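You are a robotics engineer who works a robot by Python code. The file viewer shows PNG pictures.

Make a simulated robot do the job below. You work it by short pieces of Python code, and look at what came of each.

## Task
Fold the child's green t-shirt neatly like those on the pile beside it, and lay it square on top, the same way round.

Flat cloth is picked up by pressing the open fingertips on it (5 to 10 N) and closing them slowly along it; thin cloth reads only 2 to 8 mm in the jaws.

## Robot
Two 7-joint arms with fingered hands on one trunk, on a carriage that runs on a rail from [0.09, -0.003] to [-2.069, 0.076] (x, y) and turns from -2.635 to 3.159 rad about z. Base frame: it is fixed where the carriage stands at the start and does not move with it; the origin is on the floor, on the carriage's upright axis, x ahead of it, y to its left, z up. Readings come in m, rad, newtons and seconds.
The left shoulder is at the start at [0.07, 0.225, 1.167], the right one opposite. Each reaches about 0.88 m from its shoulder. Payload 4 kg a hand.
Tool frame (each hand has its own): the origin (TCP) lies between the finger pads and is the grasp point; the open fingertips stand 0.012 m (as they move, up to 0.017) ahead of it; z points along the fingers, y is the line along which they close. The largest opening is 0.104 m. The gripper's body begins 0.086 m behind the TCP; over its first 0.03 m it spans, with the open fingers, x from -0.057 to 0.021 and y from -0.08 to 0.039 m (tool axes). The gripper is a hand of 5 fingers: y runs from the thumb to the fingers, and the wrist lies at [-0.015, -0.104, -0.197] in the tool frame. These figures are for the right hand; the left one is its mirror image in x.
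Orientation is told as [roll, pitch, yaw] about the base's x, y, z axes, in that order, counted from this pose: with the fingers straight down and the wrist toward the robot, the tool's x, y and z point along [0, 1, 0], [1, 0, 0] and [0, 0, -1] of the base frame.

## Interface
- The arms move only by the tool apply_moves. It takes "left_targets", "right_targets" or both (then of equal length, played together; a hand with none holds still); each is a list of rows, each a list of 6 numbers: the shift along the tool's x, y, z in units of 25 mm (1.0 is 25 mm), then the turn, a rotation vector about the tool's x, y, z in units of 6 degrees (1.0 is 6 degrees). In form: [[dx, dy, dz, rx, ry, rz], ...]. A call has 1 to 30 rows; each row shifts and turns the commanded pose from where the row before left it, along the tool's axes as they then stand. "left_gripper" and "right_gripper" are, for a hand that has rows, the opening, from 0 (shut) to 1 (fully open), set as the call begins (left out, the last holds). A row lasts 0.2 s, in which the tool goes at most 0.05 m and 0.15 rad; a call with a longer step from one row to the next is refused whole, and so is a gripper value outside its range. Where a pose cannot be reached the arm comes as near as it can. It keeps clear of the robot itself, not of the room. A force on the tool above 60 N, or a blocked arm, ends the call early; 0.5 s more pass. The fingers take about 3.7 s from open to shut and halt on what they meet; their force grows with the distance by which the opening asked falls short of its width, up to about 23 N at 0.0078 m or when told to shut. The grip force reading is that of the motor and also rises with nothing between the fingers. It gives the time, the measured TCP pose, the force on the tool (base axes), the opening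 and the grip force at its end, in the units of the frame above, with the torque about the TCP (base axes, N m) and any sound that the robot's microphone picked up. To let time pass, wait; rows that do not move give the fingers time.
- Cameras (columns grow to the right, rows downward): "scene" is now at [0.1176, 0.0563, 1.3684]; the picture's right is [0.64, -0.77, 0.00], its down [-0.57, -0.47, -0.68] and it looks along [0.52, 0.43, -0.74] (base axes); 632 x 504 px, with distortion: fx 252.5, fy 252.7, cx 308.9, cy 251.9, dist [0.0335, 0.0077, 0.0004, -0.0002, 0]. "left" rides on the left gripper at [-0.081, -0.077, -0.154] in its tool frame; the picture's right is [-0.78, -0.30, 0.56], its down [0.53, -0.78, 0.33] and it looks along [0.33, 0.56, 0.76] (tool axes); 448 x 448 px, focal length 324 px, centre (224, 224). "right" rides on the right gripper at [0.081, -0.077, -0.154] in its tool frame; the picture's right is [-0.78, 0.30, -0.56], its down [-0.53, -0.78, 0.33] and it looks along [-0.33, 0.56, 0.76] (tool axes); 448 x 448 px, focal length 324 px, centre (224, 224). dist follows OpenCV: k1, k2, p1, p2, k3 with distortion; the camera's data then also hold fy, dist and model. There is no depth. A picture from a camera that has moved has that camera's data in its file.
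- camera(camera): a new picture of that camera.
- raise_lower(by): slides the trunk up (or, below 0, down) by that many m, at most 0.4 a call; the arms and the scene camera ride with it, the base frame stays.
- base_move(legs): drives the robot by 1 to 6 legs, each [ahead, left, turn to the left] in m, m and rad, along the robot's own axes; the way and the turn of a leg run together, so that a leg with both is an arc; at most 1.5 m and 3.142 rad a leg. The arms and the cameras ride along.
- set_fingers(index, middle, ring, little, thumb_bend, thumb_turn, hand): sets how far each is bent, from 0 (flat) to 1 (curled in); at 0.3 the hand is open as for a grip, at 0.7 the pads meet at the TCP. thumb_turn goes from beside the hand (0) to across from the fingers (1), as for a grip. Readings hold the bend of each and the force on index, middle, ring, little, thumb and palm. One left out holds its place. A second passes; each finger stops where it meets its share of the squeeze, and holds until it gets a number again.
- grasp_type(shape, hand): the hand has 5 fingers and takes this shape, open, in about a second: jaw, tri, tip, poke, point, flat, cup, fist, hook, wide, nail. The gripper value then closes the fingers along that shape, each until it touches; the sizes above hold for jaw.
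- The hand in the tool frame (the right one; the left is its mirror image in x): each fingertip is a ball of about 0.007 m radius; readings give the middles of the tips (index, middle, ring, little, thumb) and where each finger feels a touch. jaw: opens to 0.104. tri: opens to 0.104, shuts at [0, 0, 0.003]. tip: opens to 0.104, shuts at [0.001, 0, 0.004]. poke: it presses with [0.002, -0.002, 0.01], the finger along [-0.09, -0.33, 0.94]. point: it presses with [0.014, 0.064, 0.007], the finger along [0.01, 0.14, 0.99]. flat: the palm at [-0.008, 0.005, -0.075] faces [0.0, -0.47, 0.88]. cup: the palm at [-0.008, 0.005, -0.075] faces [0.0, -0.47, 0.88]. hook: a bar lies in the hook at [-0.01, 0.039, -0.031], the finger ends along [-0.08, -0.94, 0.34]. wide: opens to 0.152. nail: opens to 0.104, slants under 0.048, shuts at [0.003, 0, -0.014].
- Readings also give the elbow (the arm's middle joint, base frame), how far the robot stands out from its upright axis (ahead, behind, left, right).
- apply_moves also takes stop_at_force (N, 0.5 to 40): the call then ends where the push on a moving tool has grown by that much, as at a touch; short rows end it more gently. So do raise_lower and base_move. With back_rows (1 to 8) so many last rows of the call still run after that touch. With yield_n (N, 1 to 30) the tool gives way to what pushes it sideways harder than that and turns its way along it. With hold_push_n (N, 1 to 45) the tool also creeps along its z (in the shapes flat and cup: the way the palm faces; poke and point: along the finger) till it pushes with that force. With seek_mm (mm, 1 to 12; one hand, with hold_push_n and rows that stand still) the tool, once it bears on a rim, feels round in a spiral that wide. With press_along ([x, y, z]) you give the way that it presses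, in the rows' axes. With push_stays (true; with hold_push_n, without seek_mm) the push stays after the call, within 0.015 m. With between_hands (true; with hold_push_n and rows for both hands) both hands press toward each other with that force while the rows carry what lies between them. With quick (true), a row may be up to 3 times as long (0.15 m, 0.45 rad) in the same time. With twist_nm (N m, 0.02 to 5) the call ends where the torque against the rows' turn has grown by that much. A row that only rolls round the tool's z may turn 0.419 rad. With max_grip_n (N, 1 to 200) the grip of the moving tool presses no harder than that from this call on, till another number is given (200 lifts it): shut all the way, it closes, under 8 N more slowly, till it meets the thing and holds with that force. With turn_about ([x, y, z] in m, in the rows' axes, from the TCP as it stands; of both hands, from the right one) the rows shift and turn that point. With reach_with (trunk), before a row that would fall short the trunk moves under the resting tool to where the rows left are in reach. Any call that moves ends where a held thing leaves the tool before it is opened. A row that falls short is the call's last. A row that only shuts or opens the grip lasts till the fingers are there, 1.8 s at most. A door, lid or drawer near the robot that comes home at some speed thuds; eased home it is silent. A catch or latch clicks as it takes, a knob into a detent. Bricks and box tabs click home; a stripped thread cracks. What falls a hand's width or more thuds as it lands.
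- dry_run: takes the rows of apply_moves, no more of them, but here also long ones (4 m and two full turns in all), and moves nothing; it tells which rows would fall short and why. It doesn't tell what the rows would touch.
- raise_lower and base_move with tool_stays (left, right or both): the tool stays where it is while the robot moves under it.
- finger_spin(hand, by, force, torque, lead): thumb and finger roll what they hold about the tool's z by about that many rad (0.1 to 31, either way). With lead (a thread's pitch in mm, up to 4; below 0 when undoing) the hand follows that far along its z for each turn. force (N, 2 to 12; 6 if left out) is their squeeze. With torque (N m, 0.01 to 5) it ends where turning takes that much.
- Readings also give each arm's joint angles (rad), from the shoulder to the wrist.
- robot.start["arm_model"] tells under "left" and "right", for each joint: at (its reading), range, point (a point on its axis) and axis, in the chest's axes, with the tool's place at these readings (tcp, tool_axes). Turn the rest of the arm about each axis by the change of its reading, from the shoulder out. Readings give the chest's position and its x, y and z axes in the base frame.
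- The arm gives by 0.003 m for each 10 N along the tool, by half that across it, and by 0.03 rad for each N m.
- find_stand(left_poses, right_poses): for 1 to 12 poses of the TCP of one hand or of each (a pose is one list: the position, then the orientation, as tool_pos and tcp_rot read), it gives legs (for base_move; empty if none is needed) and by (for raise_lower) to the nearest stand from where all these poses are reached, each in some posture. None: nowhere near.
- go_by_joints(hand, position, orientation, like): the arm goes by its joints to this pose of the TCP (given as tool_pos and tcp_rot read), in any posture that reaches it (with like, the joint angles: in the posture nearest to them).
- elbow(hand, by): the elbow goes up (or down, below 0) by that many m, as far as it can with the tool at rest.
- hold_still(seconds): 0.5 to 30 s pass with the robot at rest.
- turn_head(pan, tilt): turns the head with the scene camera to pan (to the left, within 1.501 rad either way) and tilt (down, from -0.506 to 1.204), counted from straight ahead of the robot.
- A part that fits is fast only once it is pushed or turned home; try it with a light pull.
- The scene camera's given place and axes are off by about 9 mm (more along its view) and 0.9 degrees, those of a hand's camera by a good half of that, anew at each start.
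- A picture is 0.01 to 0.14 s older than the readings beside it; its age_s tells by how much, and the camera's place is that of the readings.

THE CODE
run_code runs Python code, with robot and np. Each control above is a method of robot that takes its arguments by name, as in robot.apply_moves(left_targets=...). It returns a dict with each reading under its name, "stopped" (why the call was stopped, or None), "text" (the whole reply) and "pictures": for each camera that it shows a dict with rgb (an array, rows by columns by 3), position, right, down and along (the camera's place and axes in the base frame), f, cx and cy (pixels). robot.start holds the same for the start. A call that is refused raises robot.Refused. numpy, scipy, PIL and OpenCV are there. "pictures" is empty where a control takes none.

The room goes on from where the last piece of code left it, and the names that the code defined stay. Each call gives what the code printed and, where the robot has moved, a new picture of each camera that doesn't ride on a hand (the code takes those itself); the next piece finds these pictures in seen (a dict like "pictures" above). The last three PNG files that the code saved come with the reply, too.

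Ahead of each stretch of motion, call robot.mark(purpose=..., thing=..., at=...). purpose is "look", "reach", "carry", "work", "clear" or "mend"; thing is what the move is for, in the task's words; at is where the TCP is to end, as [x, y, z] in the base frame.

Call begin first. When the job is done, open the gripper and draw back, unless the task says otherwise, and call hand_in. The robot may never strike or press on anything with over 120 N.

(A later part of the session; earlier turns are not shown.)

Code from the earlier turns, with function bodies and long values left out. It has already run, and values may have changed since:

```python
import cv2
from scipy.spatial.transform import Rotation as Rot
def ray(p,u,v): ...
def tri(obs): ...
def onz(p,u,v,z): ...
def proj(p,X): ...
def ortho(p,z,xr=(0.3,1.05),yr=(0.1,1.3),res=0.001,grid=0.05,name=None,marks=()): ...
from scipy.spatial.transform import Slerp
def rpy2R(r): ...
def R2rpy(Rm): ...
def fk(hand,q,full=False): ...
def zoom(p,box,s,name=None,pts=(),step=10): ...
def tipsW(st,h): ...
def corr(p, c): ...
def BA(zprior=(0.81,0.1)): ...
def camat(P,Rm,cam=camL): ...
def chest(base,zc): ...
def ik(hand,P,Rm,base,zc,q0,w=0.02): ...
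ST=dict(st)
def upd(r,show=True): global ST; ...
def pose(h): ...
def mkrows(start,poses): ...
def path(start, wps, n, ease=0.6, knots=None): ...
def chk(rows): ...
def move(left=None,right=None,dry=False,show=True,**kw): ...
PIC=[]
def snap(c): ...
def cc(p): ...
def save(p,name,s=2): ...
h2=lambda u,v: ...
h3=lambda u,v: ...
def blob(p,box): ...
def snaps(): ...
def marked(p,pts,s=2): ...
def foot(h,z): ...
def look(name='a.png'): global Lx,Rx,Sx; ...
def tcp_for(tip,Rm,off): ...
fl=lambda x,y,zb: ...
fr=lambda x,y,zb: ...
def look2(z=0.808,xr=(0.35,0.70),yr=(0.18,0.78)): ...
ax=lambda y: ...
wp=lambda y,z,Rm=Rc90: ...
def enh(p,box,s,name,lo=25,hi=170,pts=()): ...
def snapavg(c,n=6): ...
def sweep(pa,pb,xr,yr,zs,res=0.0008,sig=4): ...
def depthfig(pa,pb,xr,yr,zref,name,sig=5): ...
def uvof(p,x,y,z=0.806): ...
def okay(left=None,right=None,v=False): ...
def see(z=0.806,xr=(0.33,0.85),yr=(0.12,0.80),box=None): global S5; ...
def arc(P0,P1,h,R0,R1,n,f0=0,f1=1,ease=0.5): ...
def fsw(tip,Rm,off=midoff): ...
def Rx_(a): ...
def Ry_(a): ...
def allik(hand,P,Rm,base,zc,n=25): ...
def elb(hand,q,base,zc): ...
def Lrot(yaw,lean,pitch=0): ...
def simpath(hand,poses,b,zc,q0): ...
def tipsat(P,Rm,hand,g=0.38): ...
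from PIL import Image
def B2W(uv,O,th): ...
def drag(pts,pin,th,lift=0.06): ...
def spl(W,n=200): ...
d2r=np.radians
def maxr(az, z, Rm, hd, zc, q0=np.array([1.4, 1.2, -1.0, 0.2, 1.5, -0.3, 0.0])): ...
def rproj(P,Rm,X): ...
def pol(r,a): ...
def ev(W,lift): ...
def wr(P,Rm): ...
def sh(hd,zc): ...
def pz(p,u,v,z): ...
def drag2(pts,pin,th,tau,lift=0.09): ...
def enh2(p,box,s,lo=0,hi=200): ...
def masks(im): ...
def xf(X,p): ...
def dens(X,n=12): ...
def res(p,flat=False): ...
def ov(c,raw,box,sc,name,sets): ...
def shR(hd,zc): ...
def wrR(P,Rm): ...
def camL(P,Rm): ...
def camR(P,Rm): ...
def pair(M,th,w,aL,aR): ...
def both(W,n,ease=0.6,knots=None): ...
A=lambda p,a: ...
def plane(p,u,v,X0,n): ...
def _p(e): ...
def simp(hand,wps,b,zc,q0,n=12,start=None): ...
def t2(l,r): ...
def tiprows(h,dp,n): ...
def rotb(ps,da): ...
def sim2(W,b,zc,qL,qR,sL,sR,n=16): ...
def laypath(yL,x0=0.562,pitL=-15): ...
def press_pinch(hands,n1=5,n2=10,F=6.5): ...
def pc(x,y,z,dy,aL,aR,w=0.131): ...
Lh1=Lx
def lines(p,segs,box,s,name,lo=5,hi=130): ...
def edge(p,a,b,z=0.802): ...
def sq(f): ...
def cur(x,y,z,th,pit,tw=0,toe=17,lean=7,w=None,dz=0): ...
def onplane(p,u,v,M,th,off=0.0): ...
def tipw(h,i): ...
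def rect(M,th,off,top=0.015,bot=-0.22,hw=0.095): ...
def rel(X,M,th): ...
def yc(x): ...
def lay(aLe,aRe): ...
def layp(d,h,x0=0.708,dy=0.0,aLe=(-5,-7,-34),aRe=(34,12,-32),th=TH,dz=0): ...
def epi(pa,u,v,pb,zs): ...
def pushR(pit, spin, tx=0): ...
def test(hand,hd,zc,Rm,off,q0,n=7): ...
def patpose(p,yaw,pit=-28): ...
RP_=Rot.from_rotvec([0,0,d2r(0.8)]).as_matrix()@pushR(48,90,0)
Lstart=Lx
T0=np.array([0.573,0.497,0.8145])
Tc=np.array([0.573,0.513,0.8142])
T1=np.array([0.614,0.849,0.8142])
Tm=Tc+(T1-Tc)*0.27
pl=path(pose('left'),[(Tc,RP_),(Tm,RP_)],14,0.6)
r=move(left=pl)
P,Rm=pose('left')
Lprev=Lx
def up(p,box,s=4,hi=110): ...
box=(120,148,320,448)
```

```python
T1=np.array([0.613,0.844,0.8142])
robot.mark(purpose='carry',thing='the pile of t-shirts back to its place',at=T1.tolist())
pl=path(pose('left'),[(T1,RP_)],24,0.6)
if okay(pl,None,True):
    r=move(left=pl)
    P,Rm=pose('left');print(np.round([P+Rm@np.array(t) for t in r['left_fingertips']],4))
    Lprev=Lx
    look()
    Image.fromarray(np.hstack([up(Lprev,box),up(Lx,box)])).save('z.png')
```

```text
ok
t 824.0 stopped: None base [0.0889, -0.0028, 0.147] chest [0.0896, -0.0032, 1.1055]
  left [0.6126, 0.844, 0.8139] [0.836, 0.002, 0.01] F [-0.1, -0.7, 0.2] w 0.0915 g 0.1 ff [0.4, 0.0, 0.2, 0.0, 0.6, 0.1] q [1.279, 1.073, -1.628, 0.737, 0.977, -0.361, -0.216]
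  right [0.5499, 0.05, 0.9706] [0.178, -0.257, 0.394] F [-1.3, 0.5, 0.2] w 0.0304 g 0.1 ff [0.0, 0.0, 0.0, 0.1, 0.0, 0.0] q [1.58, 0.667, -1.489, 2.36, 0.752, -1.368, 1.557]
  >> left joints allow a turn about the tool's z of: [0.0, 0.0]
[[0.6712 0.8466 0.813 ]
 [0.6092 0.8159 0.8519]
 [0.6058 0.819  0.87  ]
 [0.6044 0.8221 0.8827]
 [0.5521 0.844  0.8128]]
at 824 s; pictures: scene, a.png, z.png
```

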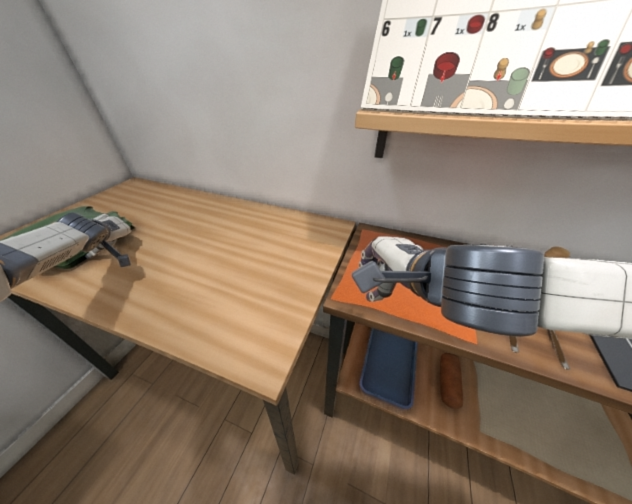

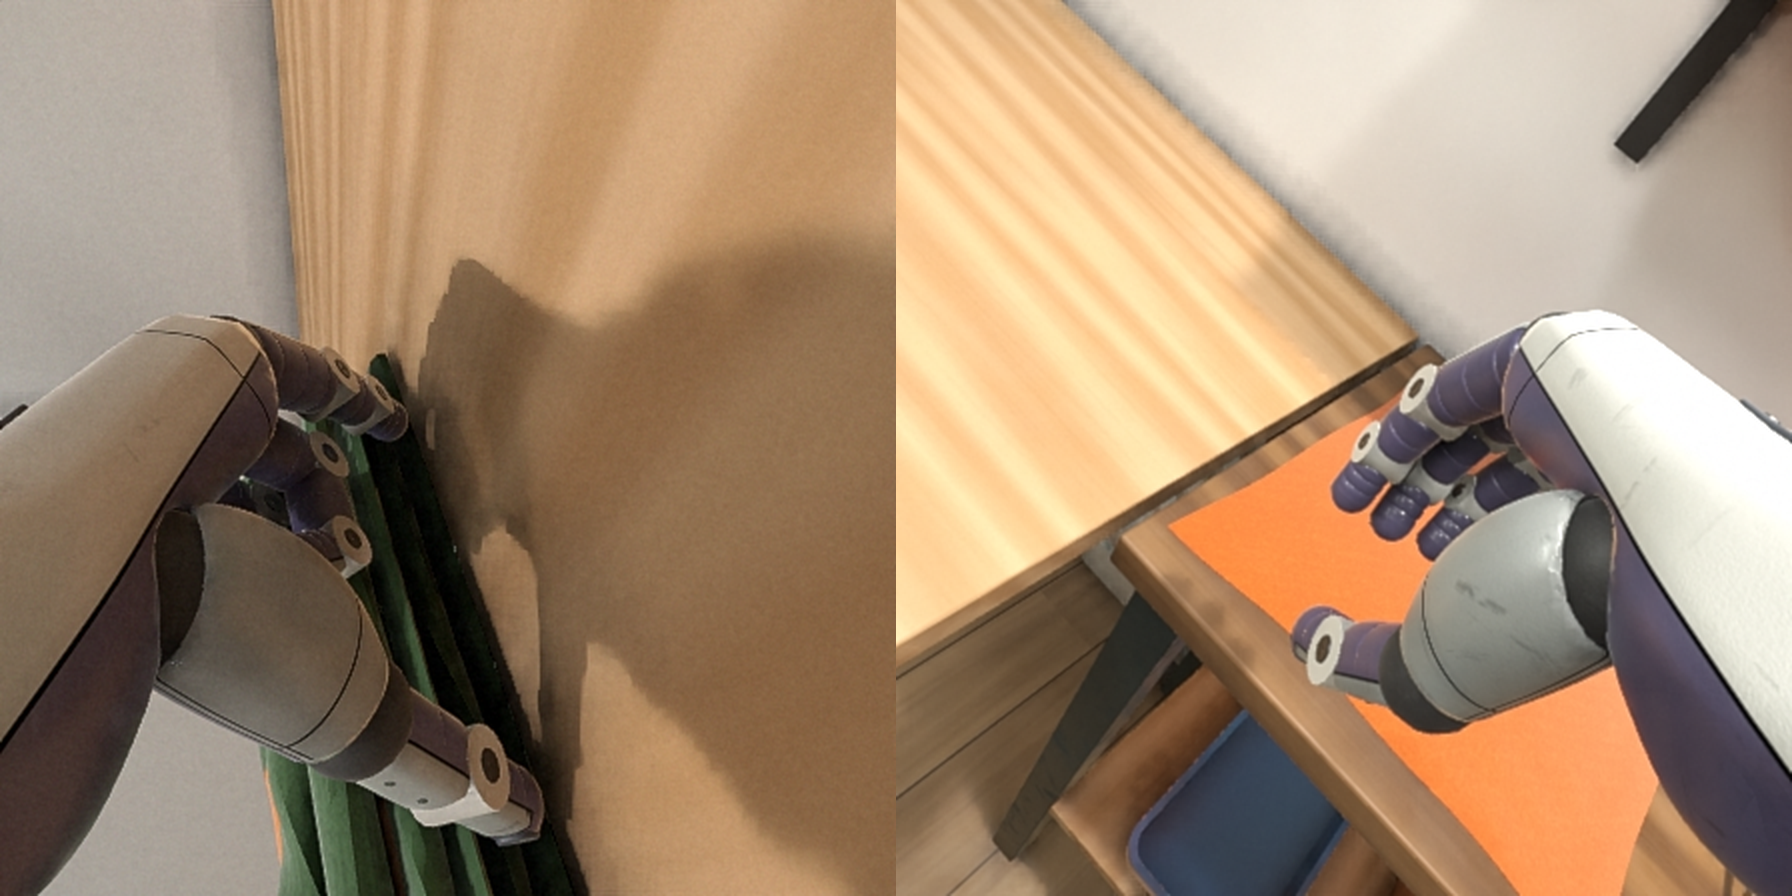

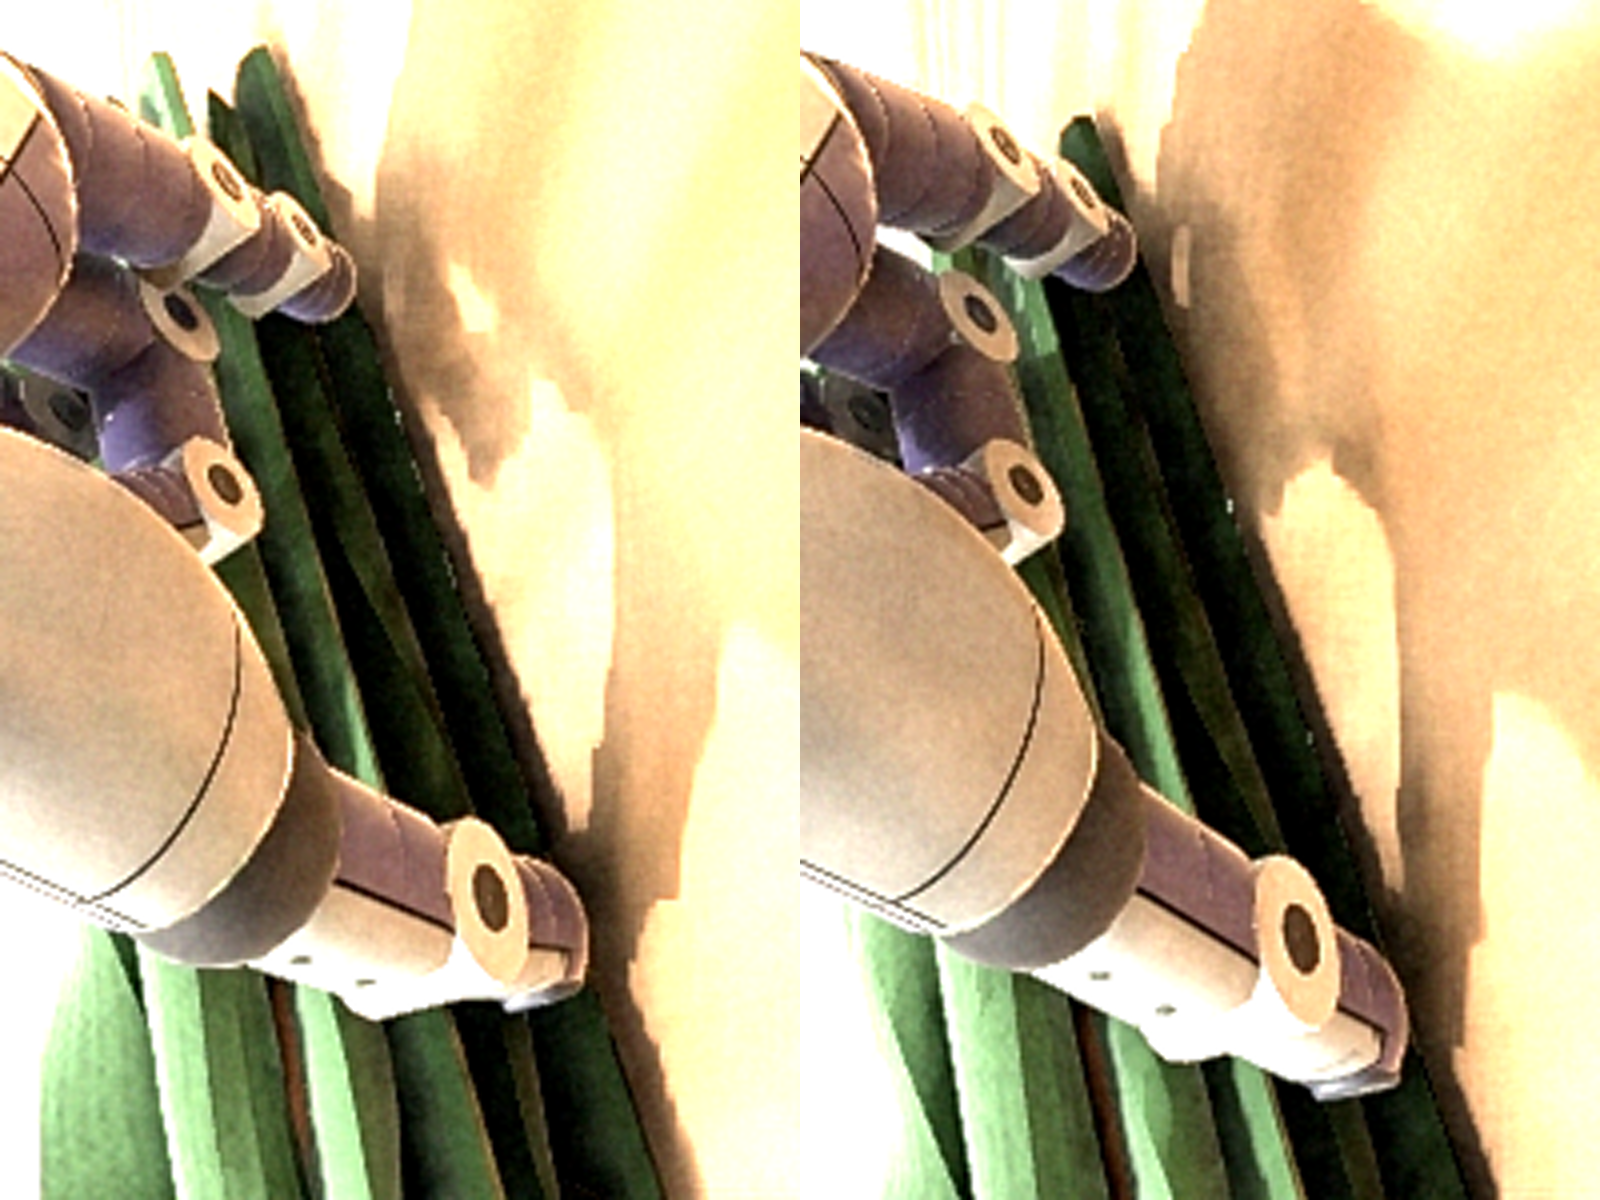

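```python
for z in(0.803,0.805):
    edge(Lprev,(574,893),(376,320),z);edge(Lx,(578,893),(387,354),z)
# rotate picture ray: intersect far corner ray with vertical plane at a fixed offset from TCP
for p,(u,v),ty in((Lprev,(372,319),0.6041),(Lx,(382,353),0.844)):
    o,d=ray(p,u/2,v/2);print(np.round(o+d*(ty+0.015-o[1])/d[1],3))
o,d=ray(Lstart,494/2,348/2);print(np.round(o+d*(0.513-o[1])/d[1],3))
Image.fromarray(marked(Lh1,[(0.525,0.861,0.802),(0.735,0.864,0.802)])).save('b.png')
S0=robot.start['pictures']['scene']
print(S0['position'],Sx['position'])
```

```text
[0.5   0.631] [0.718 0.632] heading 0.3
[0.529 0.867] [0.724 0.87 ] heading 1.0
[0.5   0.624] [0.71  0.625] heading 0.3
[0.529 0.86 ] [0.717 0.863] heading 1.0
[0.705 0.619 0.808]
[0.714 0.859 0.808]
[0.694 0.513 0.809]
[0.1176 0.0563 1.3684] [0.2281 0.0367 1.3185]
at 824 s; pictures: b.png
```

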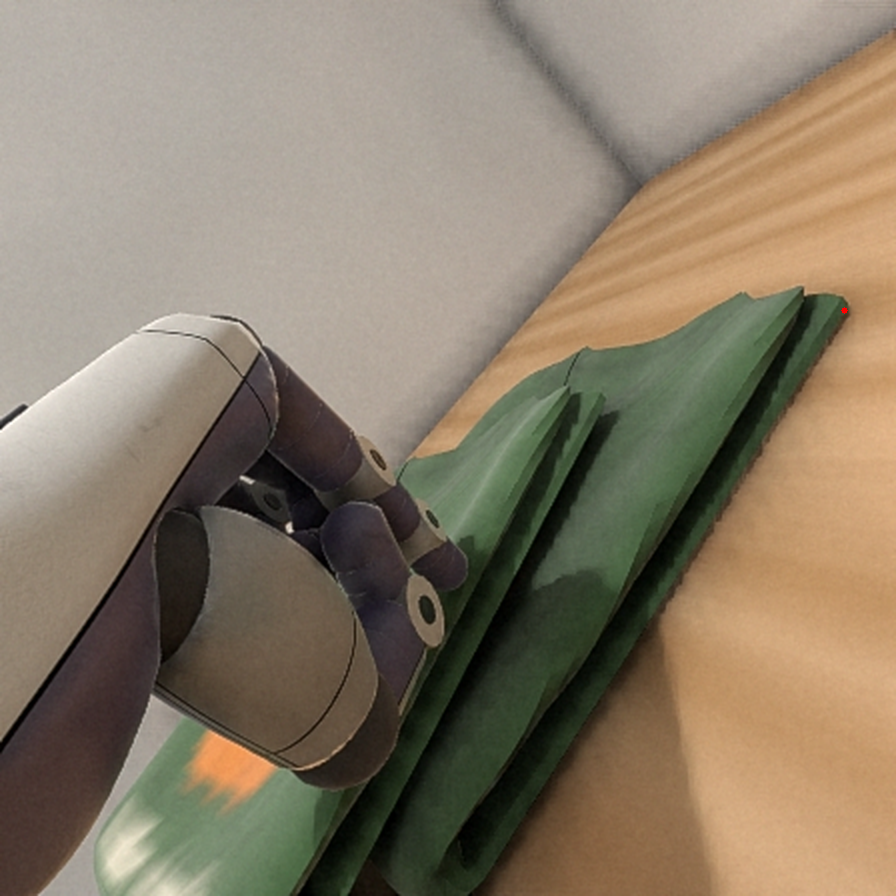

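```python
def camproj(P,Rm,X):
    c=P+Rm@np.array([-0.081,-0.077,-0.154]);d=(np.array(X)-c)@Rm
    a=d@np.array([0.33,0.56,0.76]);return np.round(np.c_[224+324*(d@np.array([-0.78,-0.30,0.56]))/a,224+324*(d@np.array([0.53,-0.78,0.33]))/a]).astype(int).tolist()
C=[(0.47,0.86,0.82),(0.47,1.06,0.85),(0.73,1.05,0.86),(0.72,0.86,0.81)]
b=(0.0889,-0.0028,0.147)
for p,a in[((0.45,0.88,0.97),(60,0,-15)),((0.43,0.90,0.97),(55,0,-15)),((0.42,0.90,0.95),(55,0,-18)),((0.40,0.92,0.95),(48,0,-18)),((0.40,0.93,0.98),(45,0,-15)),((0.41,0.92,0.99),(55,0,-15))]:
    P,Rm=A(p,a);print(p,a,camproj(P,Rm,C),round(np.linalg.norm(wr(P,Rm)-sh(0.147,1.105)),3))
idx=np.array([-0.0102,0.0953,-0.0235])
for h in(35,42,50):
  for pit in(-8,-12):
    Rm=Lrot(*d2r((h,0,pit)))
    ps=[(np.array([x,0.958,z])-Rm@idx,Rm) for x,z in((0.44,0.88),(0.45,0.812),(0.52,0.812))]
    o=simpath('left',[pose('left'),A((0.42,0.90,0.95),(55,0,-18))]+ps,b,1.105,ST['left_joint angles'])
    print(h,pit,[round(a[1],4) for a in o],np.round(o[-1][0],2),np.round(o[-1][3],2),np.round(wr(*ps[-1]),3),round(np.linalg.norm(wr(*ps[-1])-sh(0.147,1.105)),3))
```

```text
(0.45, 0.88, 0.97) (60, 0, -15) [[367, 351], [219, 243], [341, 79], [531, 122]] 0.577
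(0.43, 0.9, 0.97) (55, 0, -15) [[403, 339], [229, 244], [341, 76], [536, 102]] 0.592
(0.42, 0.9, 0.95) (55, 0, -18) [[406, 327], [228, 236], [345, 68], [547, 86]] 0.58
(0.4, 0.92, 0.95) (48, 0, -18) [[440, 302], [235, 237], [333, 70], [530, 69]] 0.602
(0.4, 0.93, 0.98) (45, 0, -15) [[454, 308], [247, 249], [329, 81], [516, 83]] 0.625
(0.41, 0.92, 0.99) (55, 0, -15) [[449, 338], [258, 244], [368, 74], [576, 101]] 0.606
35 -8 [np.float64(0.0), np.float64(0.0), np.float64(0.0001), np.float64(0.0), np.float64(0.0043)] [ 1.08  1.12 -1.51  0.12  2.56 -0.71 -0.94] [0.23 0.55 1.03] [0.324 0.852 0.956] 0.669
35 -12 [np.float64(0.0), np.float64(0.0), np.float64(0.0001), np.float64(0.0), np.float64(0.0024)] [ 1.03  1.12 -1.49  0.13  2.71 -0.67 -1.04] [0.22 0.55 1.02] [0.316 0.846 0.94 ] 0.666
42 -8 [np.float64(0.0), np.float64(0.0), np.float64(0.0001), np.float64(0.0), np.float64(0.0)] [ 1.17  1.25 -1.71  0.45  2.41 -0.51 -0.56] [0.19 0.56 1.05] [0.339 0.829 0.956] 0.653
42 -12 [np.float64(0.0), np.float64(0.0), np.float64(0.0001), np.float64(0.0001), np.float64(0.0)] [ 1.17  1.28 -1.81  0.52  2.61 -0.39 -0.68] [0.18 0.56 1.06] [0.331 0.822 0.94 ] 0.648
50 -8 [np.float64(0.0), np.float64(0.0), np.float64(0.0), np.float64(0.0), np.float64(0.0)] [ 1.22  1.31 -1.73  0.66  1.9  -0.41  0.04] [0.18 0.56 1.07] [0.358 0.805 0.956] 0.638
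50 -12 [np.float64(0.0), np.float64(0.0), np.float64(0.0), np.float64(0.0), np.float64(0.0)] [ 1.21  1.33 -1.79  0.72  1.87 -0.29  0.11] [0.17 0.57 1.07] [0.352 0.797 0.94 ] 0.633
at 824 s; pictures: none, as the robot has not moved
```

```python
best=[]
for x in(0.44,0.47,0.50):
  for y in(0.80,0.84,0.88):
    for yaw in(40,48,55):
      for pit in(-15,-25):
        P,Rm=A((x,y,0.95),(yaw,0,pit));uv=np.array(camproj(P,Rm,C))
        best.append((max(uv[:,0].max()-445,0)+max(215-uv[:,0].min(),0)+max(20-uv[:,1].min(),0),(x,y,yaw,pit),uv.tolist()))
best.sort(key=lambda t:t[0])
for t in best[:6]:print(t)
lk=A((0.46,0.85,0.95),(48,0,-20));print(camproj(*lk,C))
robot.mark(purpose='reach',thing='the pile of t-shirts',at=[0.38,0.90,0.78])
P,Rm=pose('left')
pl=path((P,Rm),[(P+[-0.004,-0.03,0.015],Rm),(P+[-0.03,-0.05,0.085],Slerp([0,1],Rot.from_matrix([Rm,lk[1]]))(0.3).as_matrix()),lk],14)
print(chk(mkrows(pose('left'),pl)))
print([np.round(p[0]+p[1]@np.array([0,-0.06,0.003]),3).tolist() for p in pl])
if okay(pl,None,True):
    r=move(left=pl)
    look()
```

```text
(np.int64(20), (0.44, 0.8, 55, -25), [[301, 312], [195, 246], [299, 115], [434, 133]])
(np.int64(20), (0.44, 0.88, 40, -25), [[370, 346], [195, 292], [284, 139], [439, 136]])
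(np.int64(22), (0.44, 0.84, 48, -25), [[329, 332], [193, 269], [292, 127], [438, 136]])
(np.int64(33), (0.44, 0.84, 55, -15), [[322, 306], [189, 230], [294, 75], [452, 98]])
(np.int64(33), (0.44, 0.88, 40, -15), [[356, 319], [182, 271], [260, 105], [416, 103]])
(np.int64(33), (0.47, 0.88, 40, -25), [[358, 385], [182, 314], [276, 152], [433, 155]])
[[323, 345], [180, 272], [278, 118], [430, 132]]
(np.float64(0.0248), np.float64(0.115))
[[0.551, 0.83, 0.818], [0.548, 0.815, 0.827], [0.544, 0.805, 0.841], [0.538, 0.794, 0.86], [0.53, 0.786, 0.88], [0.52, 0.781, 0.891], [0.508, 0.778, 0.9], [0.495, 0.778, 0.908], [0.481, 0.78, 0.915], [0.467, 0.784, 0.92], [0.453, 0.79, 0.923], [0.441, 0.797, 0.925], [0.431, 0.803, 0.926], [0.423, 0.809, 0.927]]
    ok
t 827.3 stopped: None base [0.0889, -0.0028, 0.147] chest [0.0897, -0.0032, 1.1049]
  left [0.4606, 0.8491, 0.9499] [0.003, -0.353, 0.84] F [0.1, 0.1, 0.2] w 0.0877 g 0.1 ff [0.1, 0.0, 0.1, 0.1, 0.0, 0.1] q [1.389, 1.655, -1.428, 1.306, 1.091, -0.63, 0.609]
  right [0.55, 0.0499, 0.9705] [0.18, -0.257, 0.393] F [-1.1, 0.5, -0.1] w 0.0304 g 0.0 ff [0.1, 0.0, 0.1, 0.0, 0.1, 0.0] q [1.58, 0.667, -1.487, 2.36, 0.754, -1.368, 1.557]
  >> left joints allow a turn about the tool's z of: [0.175, -2.094]
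at 827 s; pictures: scene, a.png
```

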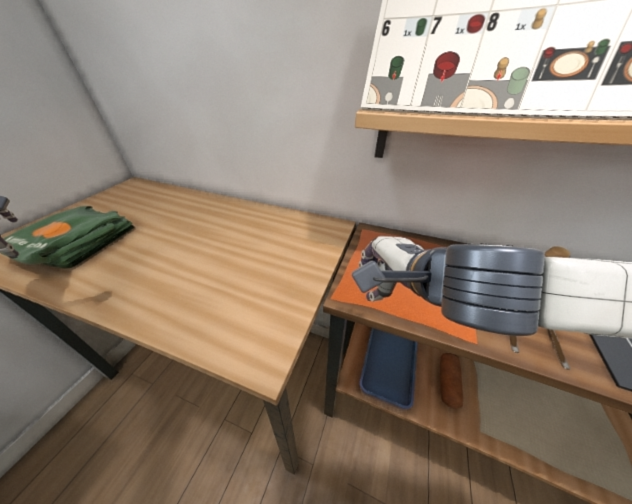

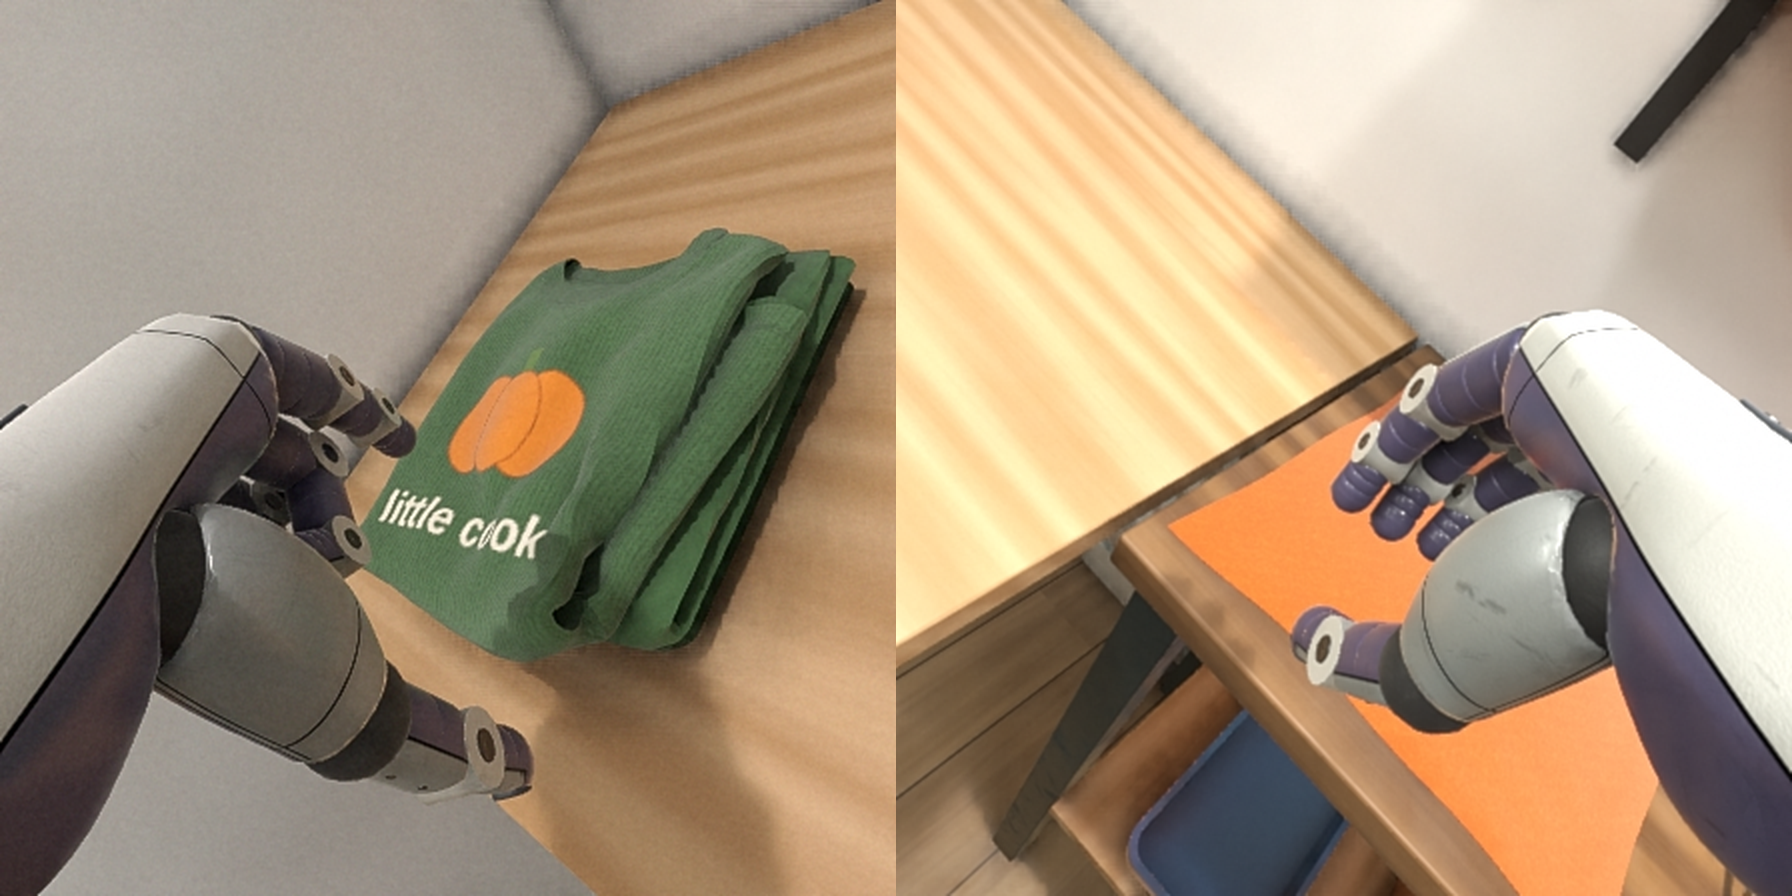

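```python
Lhome=Lx
edge(Lx,(700,636),(854,288),0.803)
o1=ortho(Lx,0.83,xr=(0.42,0.80),yr=(0.8,1.12),res=0.0006)
o2=ortho(Lx,0.86,xr=(0.42,0.80),yr=(0.8,1.12),res=0.0006)
cand=[(i,p) for i,p in enumerate(PIC) if p['cam']=='scene'][:3]
print([(i,p['position'],p['st'].get('time_s')) for i,p in cand])
o3=ortho(cand[0][1],0.83,xr=(0.42,0.80),yr=(0.8,1.12),res=0.0006)
o4=ortho(Sx,0.83,xr=(0.42,0.80),yr=(0.8,1.12),res=0.0006)
Image.fromarray(np.vstack([np.hstack([o1,o2]),np.hstack([o3,o4])])).save('o.png')
Image.fromarray(Lx['rgb'][100:345,170:440]).resize((1350,1225),Image.BICUBIC).save('z.png')
```

```text
[0.505 0.858] [0.711 0.862] heading 1.2
[(0, array([0.1897, 0.0799, 1.3685]), 2.3), (4, array([0.1902, 0.0795, 1.3679]), 5.2), (5, array([0.1902, 0.0795, 1.3686]), 9.0)]
at 827 s; pictures: o.png, z.png
```

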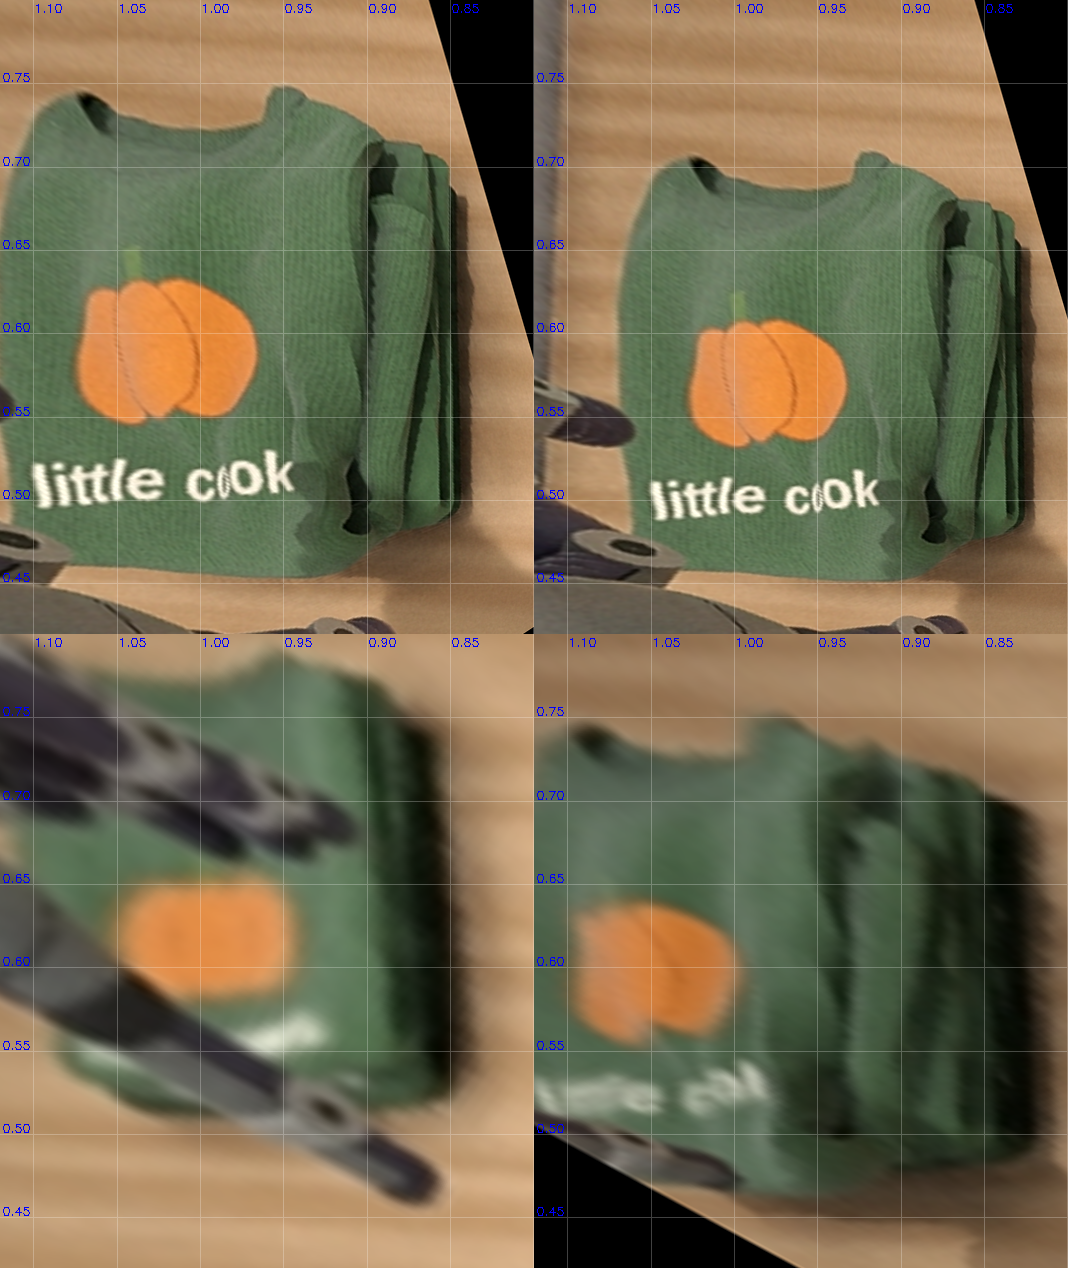

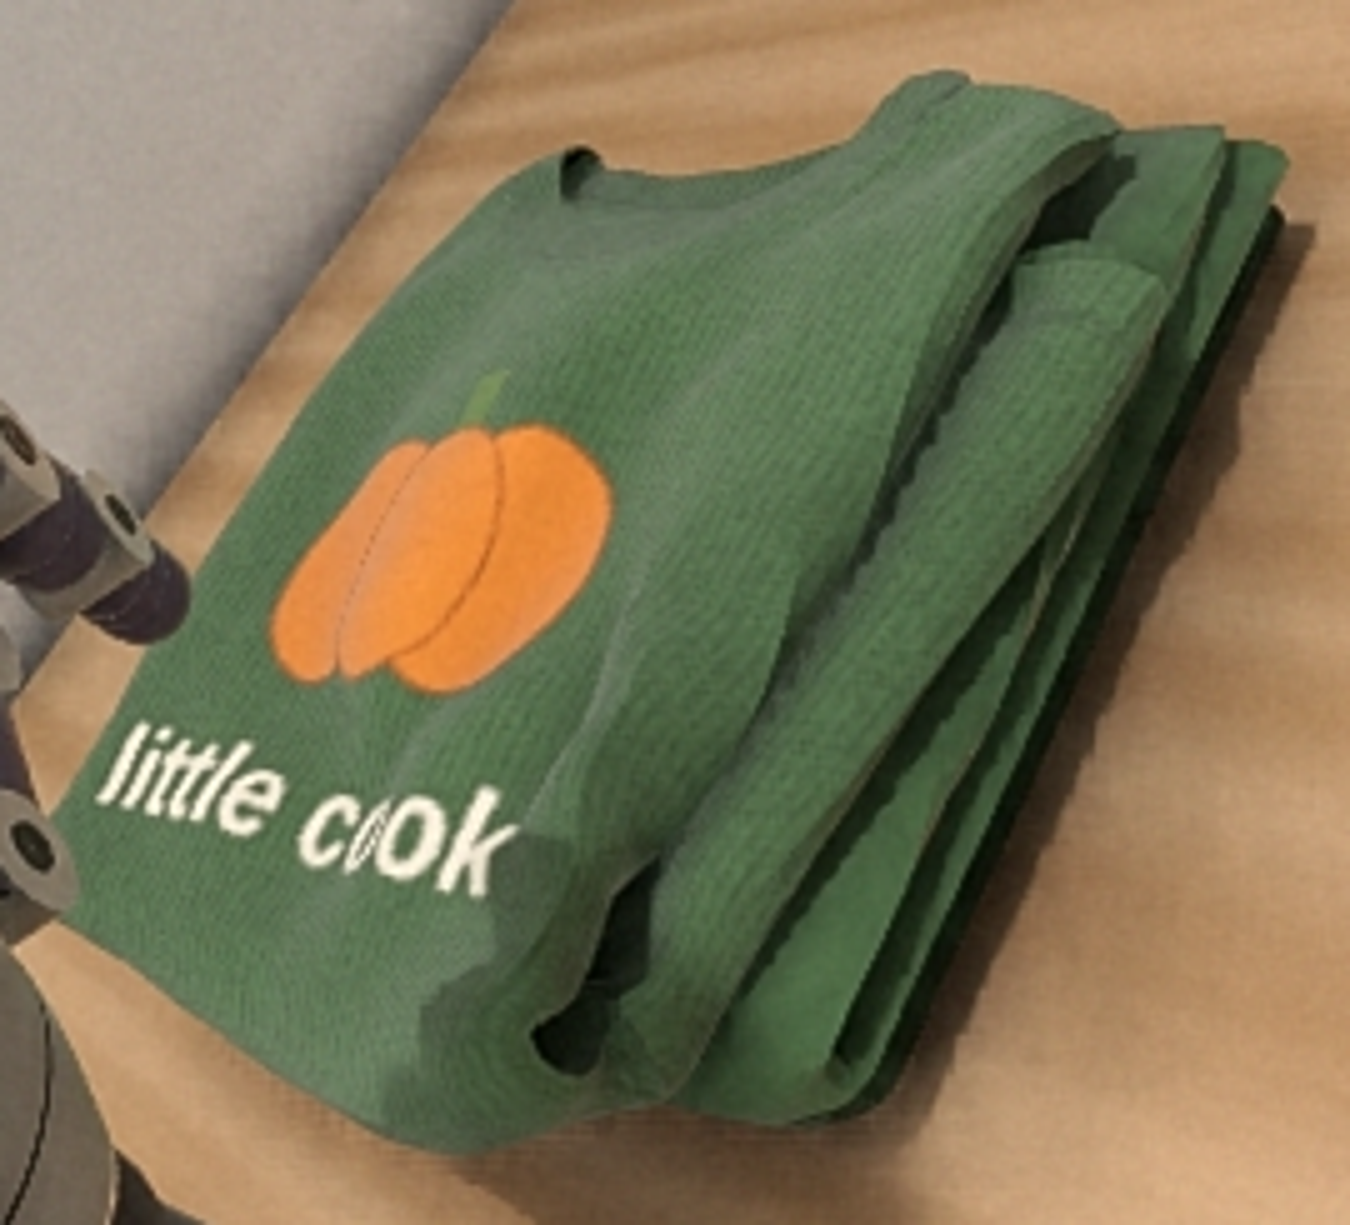

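```python
r=robot.grasp_type(shape='flat',hand='left');upd(r,False)
RN=Lrot(*d2r((47,0,-7)))
def tipp(x,y,z): return (np.array([x,y,z])-RN@idx,RN)
pl=path(pose('left'),[(np.array([0.39,0.875,0.90]),Lrot(*d2r((47,0,-14)))),tipp(0.425,0.95,0.875),tipp(0.43,0.952,0.826)],12)
print(chk(mkrows(pose('left'),pl)))
tips0=np.array([[-0.0102, 0.0953, -0.0235], [0.0099, 0.1006, -0.0128], [0.0317, 0.0972, -0.0237], [0.0551, 0.0755, -0.0358], [-0.0399, 0.0568, -0.0478]])
for p in pl[3::2]: print(np.round([p[0]+p[1]@t for t in tips0[[0,1,4]]],3).tolist())
full=pl+path(pl[-1],[tipp(0.45,0.954,0.816),tipp(0.51,0.954,0.816)],6)
if okay(full,None,True):
    r=move(left=pl)
    P,Rm=pose('left');print(r['left_bend']);print(np.round([P+Rm@np.array(t) for t in r['left_fingertips']],4))
    look()
```

```text
(np.float64(0.0251), np.float64(0.04))
[[0.475, 0.923, 0.969], [0.466, 0.942, 0.96], [0.468, 0.87, 0.981]]
[[0.448, 0.936, 0.933], [0.438, 0.955, 0.923], [0.44, 0.885, 0.948]]
[[0.426, 0.948, 0.886], [0.416, 0.967, 0.876], [0.419, 0.898, 0.905]]
[[0.426, 0.951, 0.849], [0.416, 0.97, 0.839], [0.419, 0.901, 0.869]]
[[0.43, 0.952, 0.826], [0.42, 0.971, 0.816], [0.424, 0.902, 0.845]]
    ok
t 831.2 stopped: None base [0.0889, -0.0028, 0.147] chest [0.0896, -0.0032, 1.1047]
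  left [0.3595, 0.8921, 0.7905] [0.002, -0.122, 0.817] F [-0.2, 0.2, 0.1] w 0.0 g 0.0 ff [0.0, 0.0, 0.0, 0.0, 0.0, 0.1] q [1.283, 1.581, -1.813, 0.92, 2.033, -0.393, -0.157]
  right [0.5499, 0.05, 0.9706] [0.178, -0.257, 0.394] F [-1.3, 0.5, 0.0] w 0.0304 g 0.1 ff [0.1, 0.0, 0.0, 0.0, 0.0, 0.0] q [1.581, 0.667, -1.487, 2.358, 0.754, -1.368, 1.557]
  >> left joints allow a turn about the tool's z of: [0.0, 0.0]
[0.0, 0.0, 0.0, 0.01, 0.33, 0.0]
[[0.4306 0.9523 0.8258]
 [0.4222 0.9743 0.8226]
 [0.3998 0.9833 0.8258]
 [0.3678 0.9806 0.8355]
 [0.4237 0.9    0.8436]]
at 831 s; pictures: scene, a.png
```

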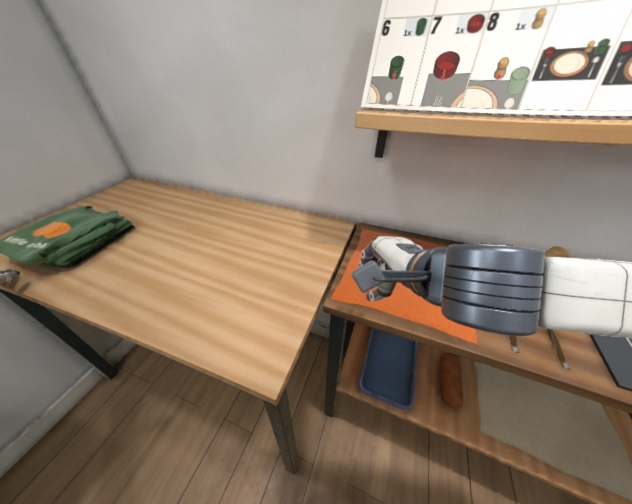

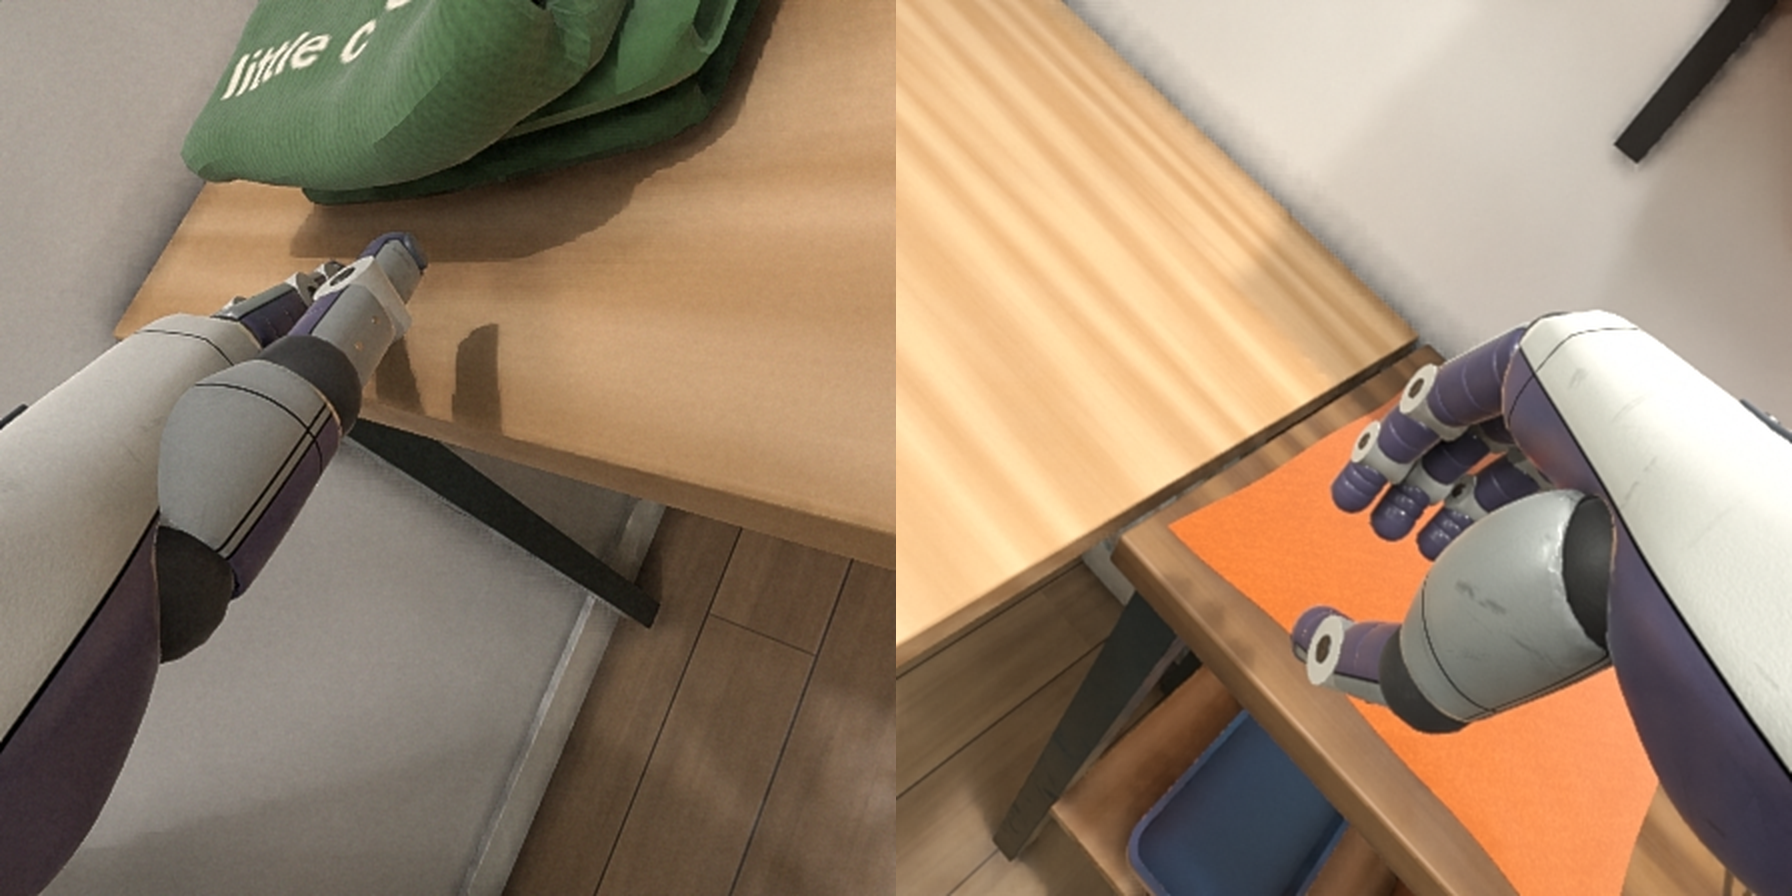

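```python
for z in(0.803,0.806):
    edge(Lx,(700,123),(330,205),z);edge(Lx,(600,160),(450,191),z)
print('upper');edge(Lx,(690,78),(520,136),0.825)
for (u,v) in[(200,175),(400,183),(480,150),(570,92)]:print([np.round(pz(Lx,u/2,v/2,z)[:2],3).tolist() for z in(0.83,0.84,0.85)])
print(tri([(Lx,224/2,98/2),(Lhome,380/2,520/2)]))
Lnear=Lx
r=robot.set_fingers(thumb_bend=0.8,hand='left');upd(r,False)
P,Rm=pose('left');print(r['left_bend']);print(np.round([P+Rm@np.array(t) for t in r['left_fingertips']],4))
look()
```

```text
[0.503 0.863] [0.495 1.044] heading 92.5
[0.495 0.893] [0.492 0.959] heading 92.7
[0.5  0.86] [0.492 1.038] heading 92.5
[0.492 0.89 ] [0.489 0.955] heading 92.7
upper
[0.494 0.855] [0.487 0.907] heading 98.1
[[0.506, 1.149], [0.491, 1.112], [0.477, 1.076]]
[[0.471, 0.949], [0.46, 0.931], [0.448, 0.914]]
[[0.479, 0.915], [0.467, 0.901], [0.455, 0.887]]
[[0.494, 0.889], [0.481, 0.877], [0.467, 0.865]]
(array([0.4859, 1.0236, 0.8715]), [np.float64(0.0007704404118320744), np.float64(0.0007704404118322153)])
[0.0, 0.0, 0.0, 0.01, 0.8, 0.04]
[[0.4323 0.9512 0.8281]
 [0.4223 0.974  0.8232]
 [0.3999 0.983  0.8264]
 [0.3679 0.9803 0.8361]
 [0.43   0.8628 0.8484]]
at 833 s; pictures: scene, a.png
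```

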